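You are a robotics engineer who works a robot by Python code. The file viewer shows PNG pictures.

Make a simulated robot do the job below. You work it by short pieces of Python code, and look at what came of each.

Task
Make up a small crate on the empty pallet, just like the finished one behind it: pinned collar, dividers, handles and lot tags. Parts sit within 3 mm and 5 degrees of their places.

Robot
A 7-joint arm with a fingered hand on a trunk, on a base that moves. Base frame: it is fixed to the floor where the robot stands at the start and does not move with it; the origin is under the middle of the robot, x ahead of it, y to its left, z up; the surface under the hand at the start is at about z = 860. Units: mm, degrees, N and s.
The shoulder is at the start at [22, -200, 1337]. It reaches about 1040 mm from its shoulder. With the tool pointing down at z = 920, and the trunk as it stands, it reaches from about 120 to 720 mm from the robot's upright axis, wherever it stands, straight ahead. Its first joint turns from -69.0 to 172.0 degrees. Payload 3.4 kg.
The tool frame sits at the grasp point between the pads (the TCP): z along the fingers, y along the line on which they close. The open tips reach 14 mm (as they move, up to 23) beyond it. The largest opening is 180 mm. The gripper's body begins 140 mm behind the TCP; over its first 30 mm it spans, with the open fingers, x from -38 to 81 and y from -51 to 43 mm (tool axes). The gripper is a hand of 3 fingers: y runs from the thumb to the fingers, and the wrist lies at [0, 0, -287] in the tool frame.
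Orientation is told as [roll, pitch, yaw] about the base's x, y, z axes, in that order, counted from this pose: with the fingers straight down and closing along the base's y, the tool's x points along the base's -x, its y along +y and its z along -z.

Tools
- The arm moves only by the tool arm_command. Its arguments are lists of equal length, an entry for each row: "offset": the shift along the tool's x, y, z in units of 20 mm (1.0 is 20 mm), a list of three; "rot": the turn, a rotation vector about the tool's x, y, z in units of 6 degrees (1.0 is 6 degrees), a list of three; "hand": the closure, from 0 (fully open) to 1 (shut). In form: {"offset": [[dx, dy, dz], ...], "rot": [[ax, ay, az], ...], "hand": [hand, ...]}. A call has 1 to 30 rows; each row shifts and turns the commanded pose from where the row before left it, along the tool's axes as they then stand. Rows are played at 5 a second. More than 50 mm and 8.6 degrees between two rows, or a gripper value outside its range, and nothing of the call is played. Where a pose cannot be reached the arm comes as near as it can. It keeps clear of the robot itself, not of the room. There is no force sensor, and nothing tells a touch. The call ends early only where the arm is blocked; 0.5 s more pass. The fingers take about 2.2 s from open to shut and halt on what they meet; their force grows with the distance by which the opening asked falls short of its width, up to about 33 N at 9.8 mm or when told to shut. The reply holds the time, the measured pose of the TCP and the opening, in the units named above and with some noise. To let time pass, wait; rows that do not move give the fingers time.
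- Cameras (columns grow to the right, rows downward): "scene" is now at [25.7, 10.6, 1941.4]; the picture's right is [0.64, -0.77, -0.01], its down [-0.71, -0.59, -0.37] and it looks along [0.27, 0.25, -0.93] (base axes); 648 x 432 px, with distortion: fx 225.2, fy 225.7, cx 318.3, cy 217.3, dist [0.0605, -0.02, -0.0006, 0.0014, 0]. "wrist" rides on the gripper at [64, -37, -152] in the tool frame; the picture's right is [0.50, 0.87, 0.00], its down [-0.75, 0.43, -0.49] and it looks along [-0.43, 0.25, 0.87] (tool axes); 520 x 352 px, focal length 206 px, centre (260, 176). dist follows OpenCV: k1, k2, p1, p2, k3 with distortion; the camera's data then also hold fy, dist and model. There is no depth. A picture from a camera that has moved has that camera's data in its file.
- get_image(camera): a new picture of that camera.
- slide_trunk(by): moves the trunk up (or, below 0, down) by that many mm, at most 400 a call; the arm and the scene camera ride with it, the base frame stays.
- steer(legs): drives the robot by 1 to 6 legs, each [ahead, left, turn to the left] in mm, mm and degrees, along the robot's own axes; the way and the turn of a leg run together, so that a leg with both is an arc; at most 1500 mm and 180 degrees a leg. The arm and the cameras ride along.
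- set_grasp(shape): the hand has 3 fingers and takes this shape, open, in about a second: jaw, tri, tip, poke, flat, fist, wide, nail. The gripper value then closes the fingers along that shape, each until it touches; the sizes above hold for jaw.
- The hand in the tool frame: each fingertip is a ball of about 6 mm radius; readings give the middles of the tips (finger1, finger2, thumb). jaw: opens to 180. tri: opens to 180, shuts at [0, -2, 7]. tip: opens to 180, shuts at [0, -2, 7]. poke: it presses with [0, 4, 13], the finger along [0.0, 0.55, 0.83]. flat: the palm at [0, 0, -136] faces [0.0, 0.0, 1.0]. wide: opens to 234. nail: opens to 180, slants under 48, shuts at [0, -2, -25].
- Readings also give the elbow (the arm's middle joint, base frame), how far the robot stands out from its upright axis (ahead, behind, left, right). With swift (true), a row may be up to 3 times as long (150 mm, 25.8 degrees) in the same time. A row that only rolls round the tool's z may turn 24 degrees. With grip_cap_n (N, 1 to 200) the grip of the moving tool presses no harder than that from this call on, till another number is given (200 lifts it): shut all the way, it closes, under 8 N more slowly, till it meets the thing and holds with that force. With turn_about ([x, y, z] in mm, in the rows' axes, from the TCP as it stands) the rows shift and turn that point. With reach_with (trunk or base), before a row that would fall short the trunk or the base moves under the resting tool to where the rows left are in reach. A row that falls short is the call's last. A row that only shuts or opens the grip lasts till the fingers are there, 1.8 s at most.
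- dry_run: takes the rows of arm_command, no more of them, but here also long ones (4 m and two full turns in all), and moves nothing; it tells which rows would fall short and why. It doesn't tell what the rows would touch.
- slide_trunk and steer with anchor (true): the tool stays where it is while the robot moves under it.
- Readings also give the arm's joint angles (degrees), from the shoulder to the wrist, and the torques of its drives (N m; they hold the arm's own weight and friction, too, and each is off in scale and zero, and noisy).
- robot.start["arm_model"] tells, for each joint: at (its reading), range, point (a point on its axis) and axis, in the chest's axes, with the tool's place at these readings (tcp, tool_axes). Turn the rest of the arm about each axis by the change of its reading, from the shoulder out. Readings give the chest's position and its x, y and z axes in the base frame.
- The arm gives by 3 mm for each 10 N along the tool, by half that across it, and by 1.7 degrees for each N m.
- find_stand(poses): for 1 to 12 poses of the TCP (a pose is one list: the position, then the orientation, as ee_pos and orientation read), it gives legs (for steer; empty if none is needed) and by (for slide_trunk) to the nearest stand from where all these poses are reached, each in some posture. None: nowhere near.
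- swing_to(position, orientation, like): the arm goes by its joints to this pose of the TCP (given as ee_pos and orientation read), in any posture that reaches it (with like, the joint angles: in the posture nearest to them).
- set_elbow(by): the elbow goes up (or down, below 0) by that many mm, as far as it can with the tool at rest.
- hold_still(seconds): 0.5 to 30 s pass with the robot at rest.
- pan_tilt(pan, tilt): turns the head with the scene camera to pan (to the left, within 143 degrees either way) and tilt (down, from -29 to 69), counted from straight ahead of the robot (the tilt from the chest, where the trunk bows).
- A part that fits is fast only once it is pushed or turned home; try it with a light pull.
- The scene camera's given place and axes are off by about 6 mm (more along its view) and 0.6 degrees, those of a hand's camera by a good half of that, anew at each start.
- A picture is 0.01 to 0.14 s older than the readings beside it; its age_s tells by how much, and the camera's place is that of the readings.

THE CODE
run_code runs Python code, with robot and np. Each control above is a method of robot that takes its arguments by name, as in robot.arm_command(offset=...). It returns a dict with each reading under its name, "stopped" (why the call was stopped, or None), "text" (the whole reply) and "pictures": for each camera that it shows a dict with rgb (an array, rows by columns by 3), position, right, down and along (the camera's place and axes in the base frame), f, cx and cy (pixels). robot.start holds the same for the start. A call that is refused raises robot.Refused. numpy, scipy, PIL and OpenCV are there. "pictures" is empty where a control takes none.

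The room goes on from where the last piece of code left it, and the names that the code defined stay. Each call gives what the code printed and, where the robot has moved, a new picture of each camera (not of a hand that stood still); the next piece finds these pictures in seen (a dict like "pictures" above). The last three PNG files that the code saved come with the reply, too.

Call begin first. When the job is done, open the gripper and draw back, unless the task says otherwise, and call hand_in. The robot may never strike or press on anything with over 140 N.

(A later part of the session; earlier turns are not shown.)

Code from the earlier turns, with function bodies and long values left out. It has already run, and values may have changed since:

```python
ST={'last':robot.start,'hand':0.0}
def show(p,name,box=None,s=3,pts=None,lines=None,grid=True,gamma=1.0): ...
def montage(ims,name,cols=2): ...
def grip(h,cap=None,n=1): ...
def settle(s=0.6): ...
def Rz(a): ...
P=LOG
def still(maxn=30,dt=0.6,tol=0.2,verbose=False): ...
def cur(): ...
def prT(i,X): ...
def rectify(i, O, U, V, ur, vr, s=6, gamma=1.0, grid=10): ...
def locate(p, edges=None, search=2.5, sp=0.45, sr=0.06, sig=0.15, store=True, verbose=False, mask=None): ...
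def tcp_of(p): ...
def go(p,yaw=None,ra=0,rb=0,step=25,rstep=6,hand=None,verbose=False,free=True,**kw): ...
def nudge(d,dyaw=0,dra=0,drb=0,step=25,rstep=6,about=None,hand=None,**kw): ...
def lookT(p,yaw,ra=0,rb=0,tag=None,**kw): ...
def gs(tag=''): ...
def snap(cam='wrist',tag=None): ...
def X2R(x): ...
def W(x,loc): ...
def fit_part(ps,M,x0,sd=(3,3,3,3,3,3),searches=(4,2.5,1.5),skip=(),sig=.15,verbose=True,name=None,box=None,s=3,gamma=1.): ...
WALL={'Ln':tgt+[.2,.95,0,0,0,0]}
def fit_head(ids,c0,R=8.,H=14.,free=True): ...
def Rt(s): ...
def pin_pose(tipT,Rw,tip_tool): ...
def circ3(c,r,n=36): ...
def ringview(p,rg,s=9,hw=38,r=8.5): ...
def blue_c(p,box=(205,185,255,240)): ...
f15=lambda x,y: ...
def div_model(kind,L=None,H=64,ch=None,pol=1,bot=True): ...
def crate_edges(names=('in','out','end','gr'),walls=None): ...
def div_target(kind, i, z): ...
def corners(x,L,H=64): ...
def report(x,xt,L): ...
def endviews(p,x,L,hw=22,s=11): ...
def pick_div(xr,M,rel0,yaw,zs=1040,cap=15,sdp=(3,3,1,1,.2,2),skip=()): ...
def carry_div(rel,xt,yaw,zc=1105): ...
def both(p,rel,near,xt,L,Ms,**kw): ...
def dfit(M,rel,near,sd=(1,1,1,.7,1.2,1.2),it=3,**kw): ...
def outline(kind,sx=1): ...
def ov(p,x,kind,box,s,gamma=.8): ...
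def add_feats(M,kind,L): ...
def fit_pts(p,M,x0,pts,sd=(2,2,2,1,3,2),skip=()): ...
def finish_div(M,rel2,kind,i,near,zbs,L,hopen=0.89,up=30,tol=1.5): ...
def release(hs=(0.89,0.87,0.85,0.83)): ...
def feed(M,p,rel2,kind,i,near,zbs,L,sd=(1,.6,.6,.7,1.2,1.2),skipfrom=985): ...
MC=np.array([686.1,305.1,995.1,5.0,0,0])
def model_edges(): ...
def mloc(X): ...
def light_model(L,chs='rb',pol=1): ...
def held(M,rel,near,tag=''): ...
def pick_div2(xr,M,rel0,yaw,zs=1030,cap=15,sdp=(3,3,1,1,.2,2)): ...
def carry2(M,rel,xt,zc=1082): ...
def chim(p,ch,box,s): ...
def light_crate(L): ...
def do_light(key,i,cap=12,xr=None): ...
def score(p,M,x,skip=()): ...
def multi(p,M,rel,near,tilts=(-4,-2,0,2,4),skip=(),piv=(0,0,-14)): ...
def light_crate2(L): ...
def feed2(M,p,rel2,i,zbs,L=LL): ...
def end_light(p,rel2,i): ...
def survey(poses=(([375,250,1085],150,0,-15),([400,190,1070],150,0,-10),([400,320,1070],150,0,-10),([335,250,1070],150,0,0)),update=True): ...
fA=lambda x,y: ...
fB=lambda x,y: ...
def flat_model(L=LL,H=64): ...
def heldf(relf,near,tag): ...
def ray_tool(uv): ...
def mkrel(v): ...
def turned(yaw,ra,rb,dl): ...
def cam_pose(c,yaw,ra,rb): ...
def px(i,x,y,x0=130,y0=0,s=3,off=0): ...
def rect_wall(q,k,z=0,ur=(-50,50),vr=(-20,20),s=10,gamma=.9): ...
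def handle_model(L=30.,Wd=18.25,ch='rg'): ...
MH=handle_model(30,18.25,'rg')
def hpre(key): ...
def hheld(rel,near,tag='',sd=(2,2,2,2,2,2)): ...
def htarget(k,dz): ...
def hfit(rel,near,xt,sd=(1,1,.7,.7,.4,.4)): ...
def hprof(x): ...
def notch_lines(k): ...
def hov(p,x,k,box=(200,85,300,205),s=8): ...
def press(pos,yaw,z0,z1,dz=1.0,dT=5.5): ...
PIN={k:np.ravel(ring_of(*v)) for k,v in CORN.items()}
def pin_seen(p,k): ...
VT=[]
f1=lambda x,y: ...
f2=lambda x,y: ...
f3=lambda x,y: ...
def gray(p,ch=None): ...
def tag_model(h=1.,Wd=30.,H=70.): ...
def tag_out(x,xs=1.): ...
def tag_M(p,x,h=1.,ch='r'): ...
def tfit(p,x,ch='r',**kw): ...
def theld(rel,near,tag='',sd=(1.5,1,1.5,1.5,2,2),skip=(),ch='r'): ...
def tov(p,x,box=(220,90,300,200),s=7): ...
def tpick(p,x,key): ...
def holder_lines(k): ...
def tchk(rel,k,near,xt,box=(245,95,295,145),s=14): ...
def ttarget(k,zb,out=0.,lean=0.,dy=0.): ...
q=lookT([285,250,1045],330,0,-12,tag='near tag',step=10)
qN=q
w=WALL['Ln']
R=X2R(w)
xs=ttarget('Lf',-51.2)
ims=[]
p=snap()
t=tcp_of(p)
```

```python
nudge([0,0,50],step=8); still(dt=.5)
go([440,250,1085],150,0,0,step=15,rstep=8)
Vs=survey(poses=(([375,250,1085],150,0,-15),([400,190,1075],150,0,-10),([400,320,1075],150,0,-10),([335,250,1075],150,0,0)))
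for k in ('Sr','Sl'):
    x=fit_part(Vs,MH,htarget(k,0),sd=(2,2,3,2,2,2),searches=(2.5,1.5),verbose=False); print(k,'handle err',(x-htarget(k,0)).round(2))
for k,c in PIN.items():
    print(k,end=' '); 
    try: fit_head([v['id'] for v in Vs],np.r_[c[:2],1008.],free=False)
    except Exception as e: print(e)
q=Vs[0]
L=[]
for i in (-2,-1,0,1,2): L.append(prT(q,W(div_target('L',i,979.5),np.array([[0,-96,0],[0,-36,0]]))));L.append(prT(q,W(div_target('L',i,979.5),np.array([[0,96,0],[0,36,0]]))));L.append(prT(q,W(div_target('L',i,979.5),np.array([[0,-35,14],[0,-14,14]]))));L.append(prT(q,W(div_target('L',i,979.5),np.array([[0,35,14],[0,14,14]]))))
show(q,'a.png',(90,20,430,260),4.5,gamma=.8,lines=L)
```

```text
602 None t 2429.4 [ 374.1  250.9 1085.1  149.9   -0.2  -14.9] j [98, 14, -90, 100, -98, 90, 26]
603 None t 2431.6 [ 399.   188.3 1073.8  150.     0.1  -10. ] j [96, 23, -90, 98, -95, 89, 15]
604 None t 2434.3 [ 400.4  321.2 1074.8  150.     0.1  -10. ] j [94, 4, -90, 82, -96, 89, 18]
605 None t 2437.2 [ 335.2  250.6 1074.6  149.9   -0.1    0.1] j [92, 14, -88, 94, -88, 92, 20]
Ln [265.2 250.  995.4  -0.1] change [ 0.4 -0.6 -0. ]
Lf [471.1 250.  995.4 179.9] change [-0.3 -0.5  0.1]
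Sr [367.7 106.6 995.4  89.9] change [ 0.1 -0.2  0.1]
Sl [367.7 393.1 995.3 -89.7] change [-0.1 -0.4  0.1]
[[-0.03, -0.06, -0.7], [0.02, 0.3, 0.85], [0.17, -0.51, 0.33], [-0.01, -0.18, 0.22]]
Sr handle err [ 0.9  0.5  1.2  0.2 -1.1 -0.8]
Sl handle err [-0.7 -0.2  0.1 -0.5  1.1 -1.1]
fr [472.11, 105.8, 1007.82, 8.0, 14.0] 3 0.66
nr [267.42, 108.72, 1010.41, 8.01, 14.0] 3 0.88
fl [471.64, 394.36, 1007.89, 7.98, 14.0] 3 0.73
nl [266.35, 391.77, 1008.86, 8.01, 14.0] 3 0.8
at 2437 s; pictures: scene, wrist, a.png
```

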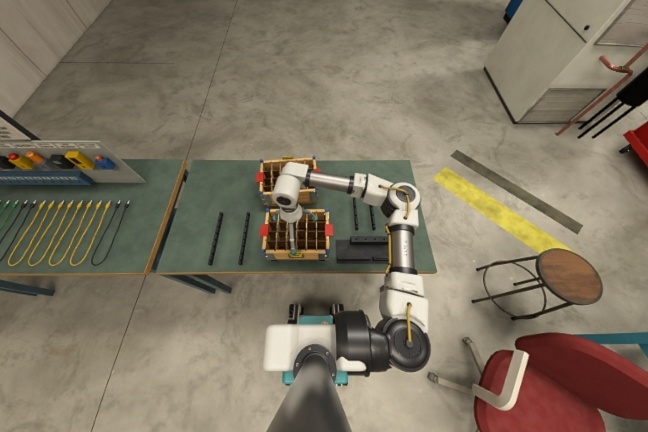

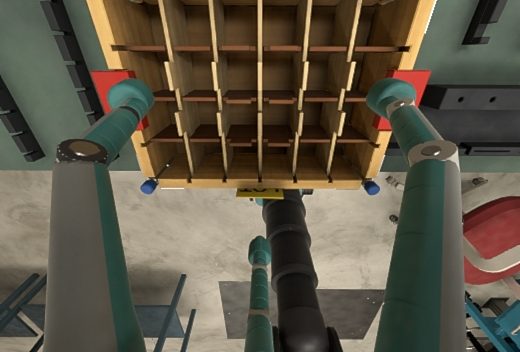

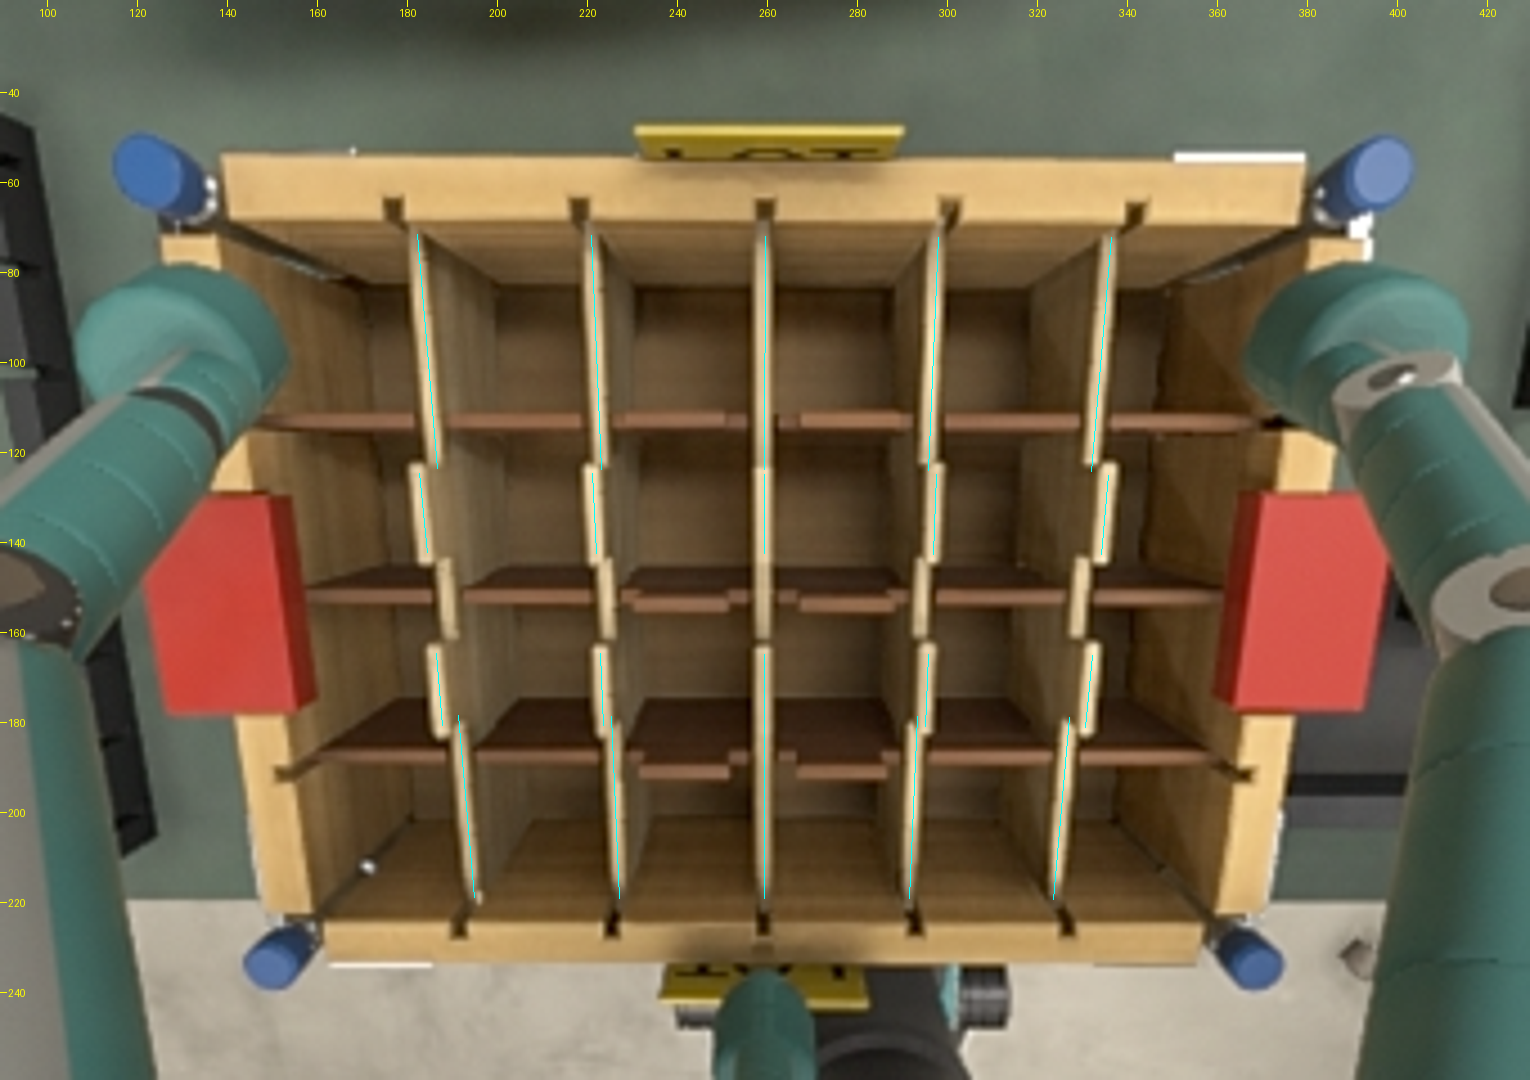

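```python
q=lookT([340,250,1075],150,0,25,tag='final',step=12,rstep=5); locate(q,crate_edges(('in','out','gr')),search=2.0)
L=[]
for i in (-2,-1,0,1,2):
    for seg in ([[0,-96,0],[0,-36,0]],[[0,96,0],[0,36,0]],[[0,-35,14],[0,-14,14]],[[0,35,14],[0,14,14]]): L.append(prT(q,W(div_target('L',i,979.5),np.array(seg))))
for i in (-1,0,1):
    for seg in ([[0,-130,0],[0,-96,0]],[[0,130,0],[0,96,0]],[[0,-35,14],[0,-8,14]],[[0,35,14],[0,8,14]]): L.append(prT(q,W(div_target('D',i,979.5),np.array(seg))))
show(q,'a.png',(80,20,440,240),4.3,gamma=.8,lines=L)
R5=Rz(MC[3]); ims=[]
for i in (27,28):
    ims.append(rectify(P[i],np.array(MC[:3])+R5@[-103,0,0],R5@[0,-1,0],[0,0,1],(-170,170),(-25,25),s=4.5,gamma=.8))
ims.append(rectify(VT[3],[265,250,995.4],[0,-1,0],[0,0,1],(-170,170),(-25,25),s=4.5,gamma=.8))
ims.append(rectify(qN,[265,250,995.4],[0,-1,0],[0,0,1],(-170,170),(-25,25),s=4.5,gamma=.8))
montage(ims,'b.png',1)
for sa,sb in ((-1,1),(-1,-1)):
    c=np.array(MC[:3])+R5@[sa*103,sb*143,13]
    try: fit_head([24,25,26,27,28,29,369,370],c,free=False)
    except Exception as e: print(e)
```

```text
606 final t 2440.3 [ 340.1  250.8 1075.5  150.1    0.1   25. ] j [86, 9, -87, 70, -73, 103, 3]
[570.55, 438.79, 1008.14, 8.0, 14.0] 7 0.86
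[595.92, 153.14, 1006.86, 8.01, 14.0] 4 0.91
at 2440 s; pictures: scene, wrist, a.png, b.png
```

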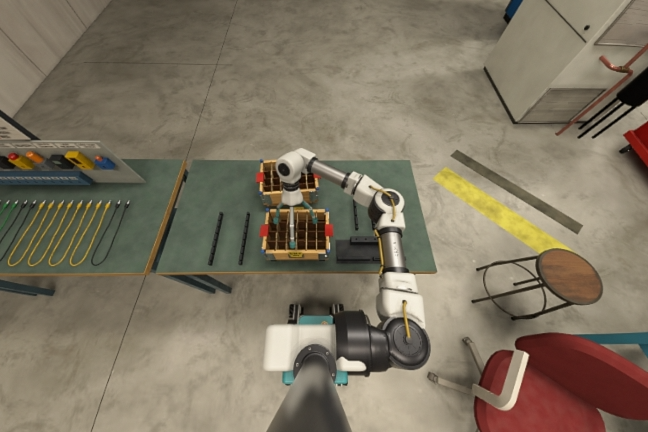

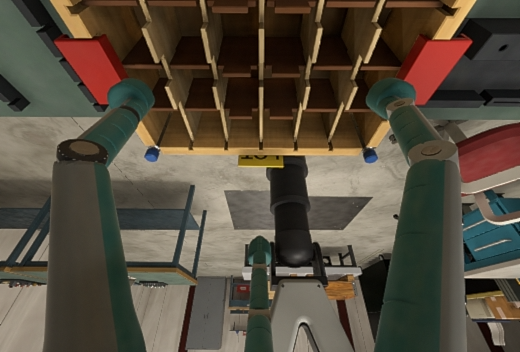

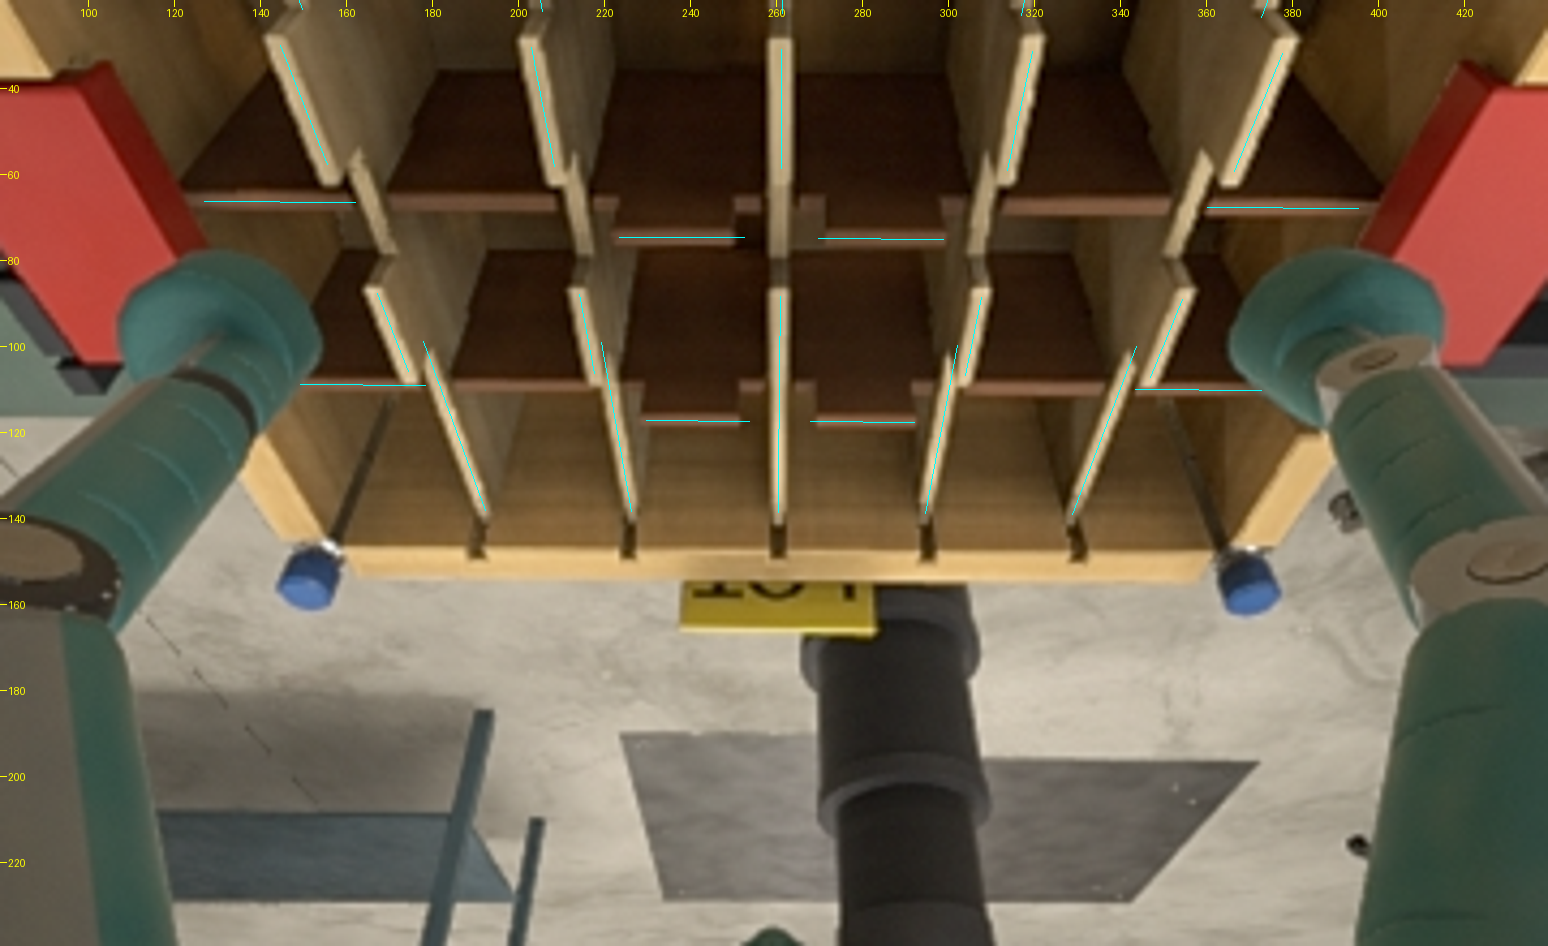

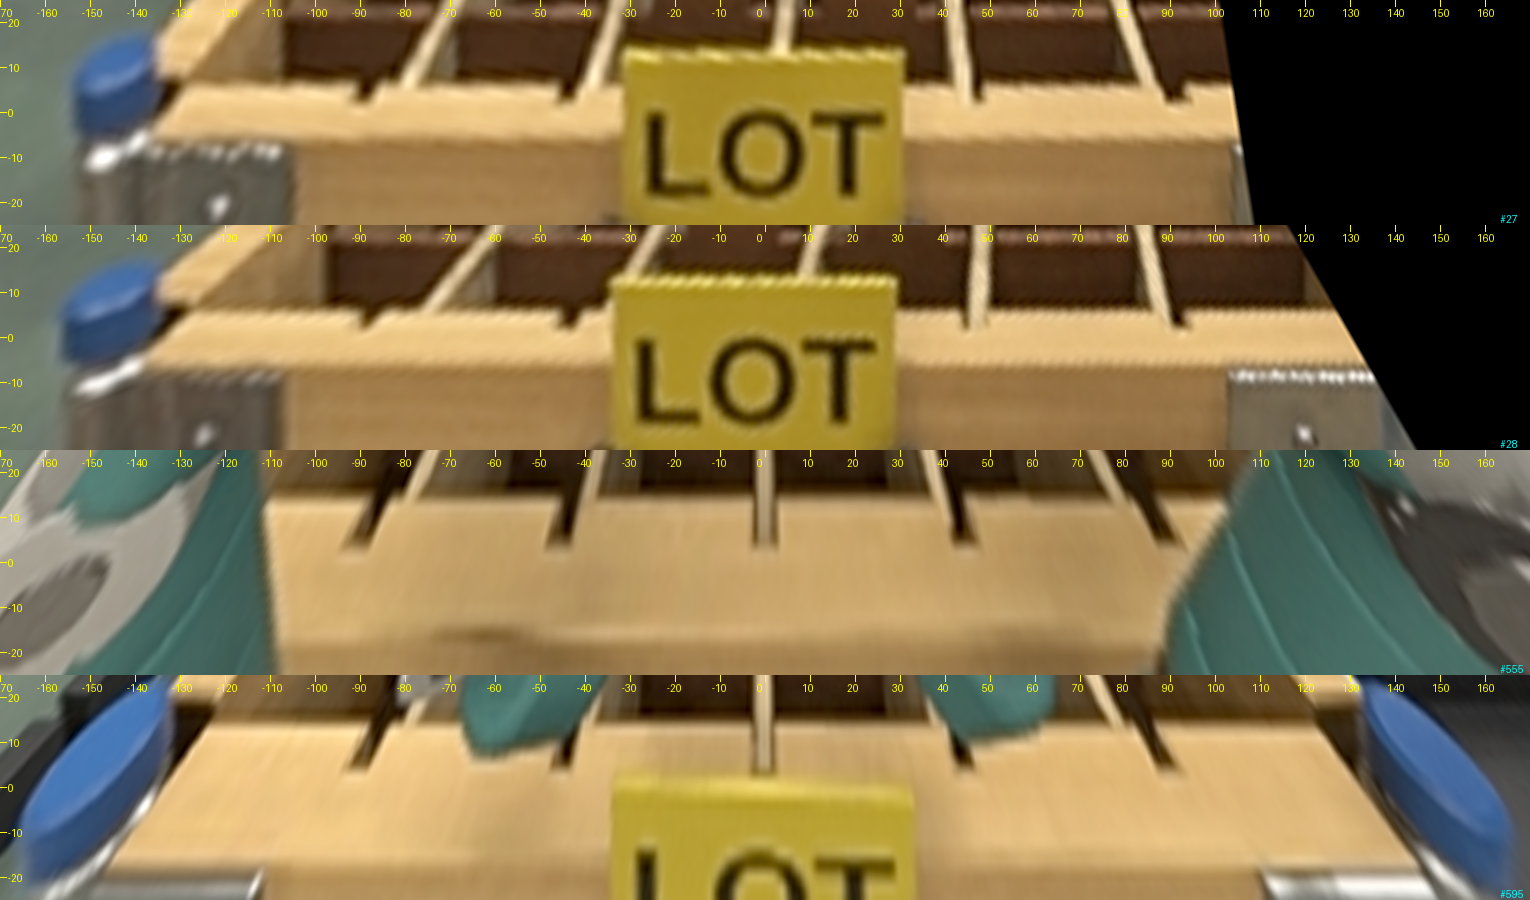

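```python
go([350,240,1130],150,0,0,step=15,rstep=5)
go([300,-40,1160],150,0,0,step=20,verbose=True)
grip(0.0,cap=200); settle(2); gs()
s=snap('scene'); show(s,'a.png',(190,140,450,290),6,grid=False)
```

```text
t 2448.2 [ 300.8  -40.7 1159.1  150.1    0.     0.1] off [ 0.8 -0.7 -0.9  0.1  0.   0.1] j [98, 58, -81, 116, -80, 102, -1]
 w 179.7 tips [[83.7, 48.2, 7.3], [-83.2, 47.7, 6.4], [0.5, -96.3, 6.7]]
at 2450 s; pictures: scene, wrist, a.png
```

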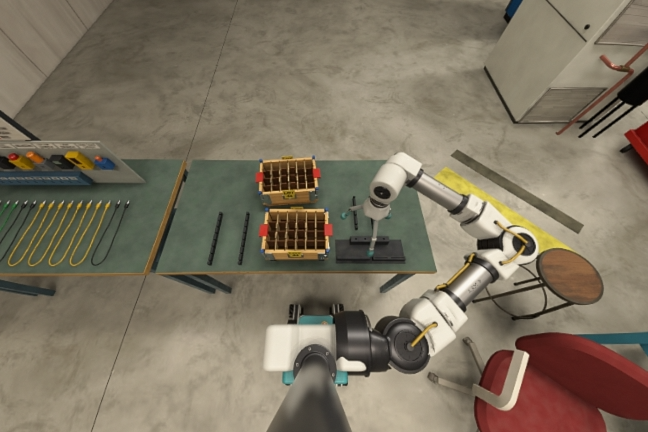

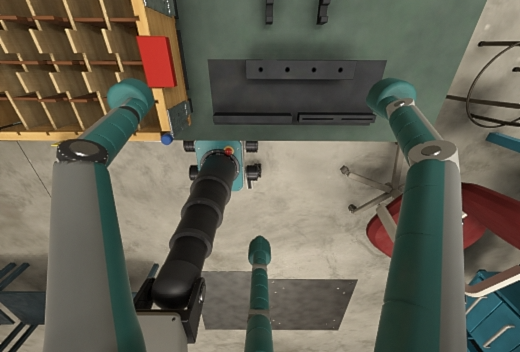

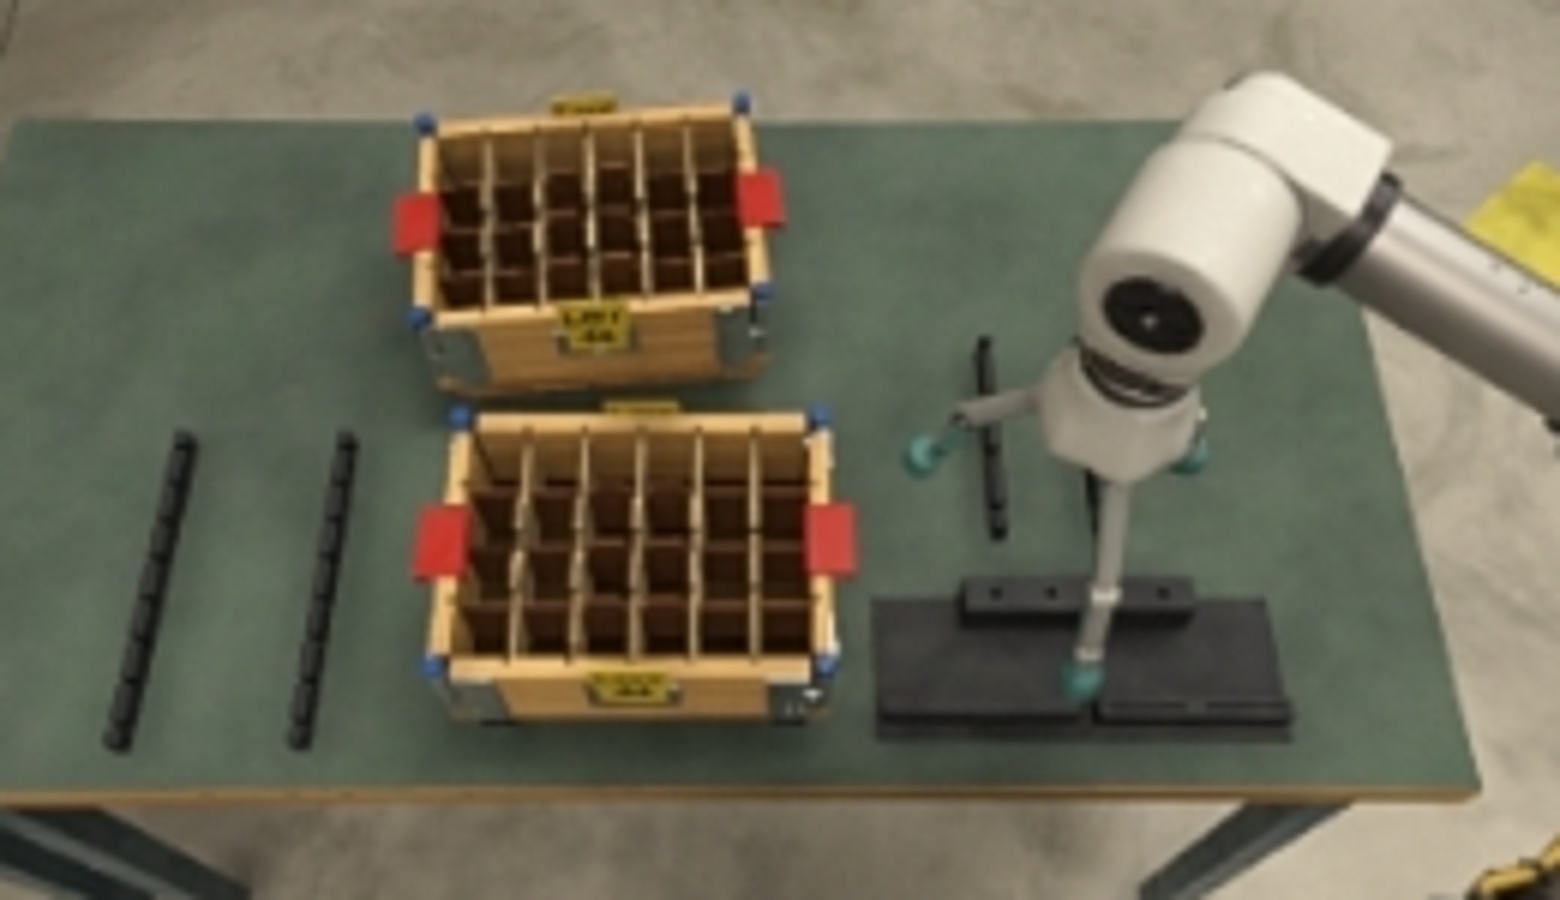

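Request:
hand_in()

```text
Handed in.
```

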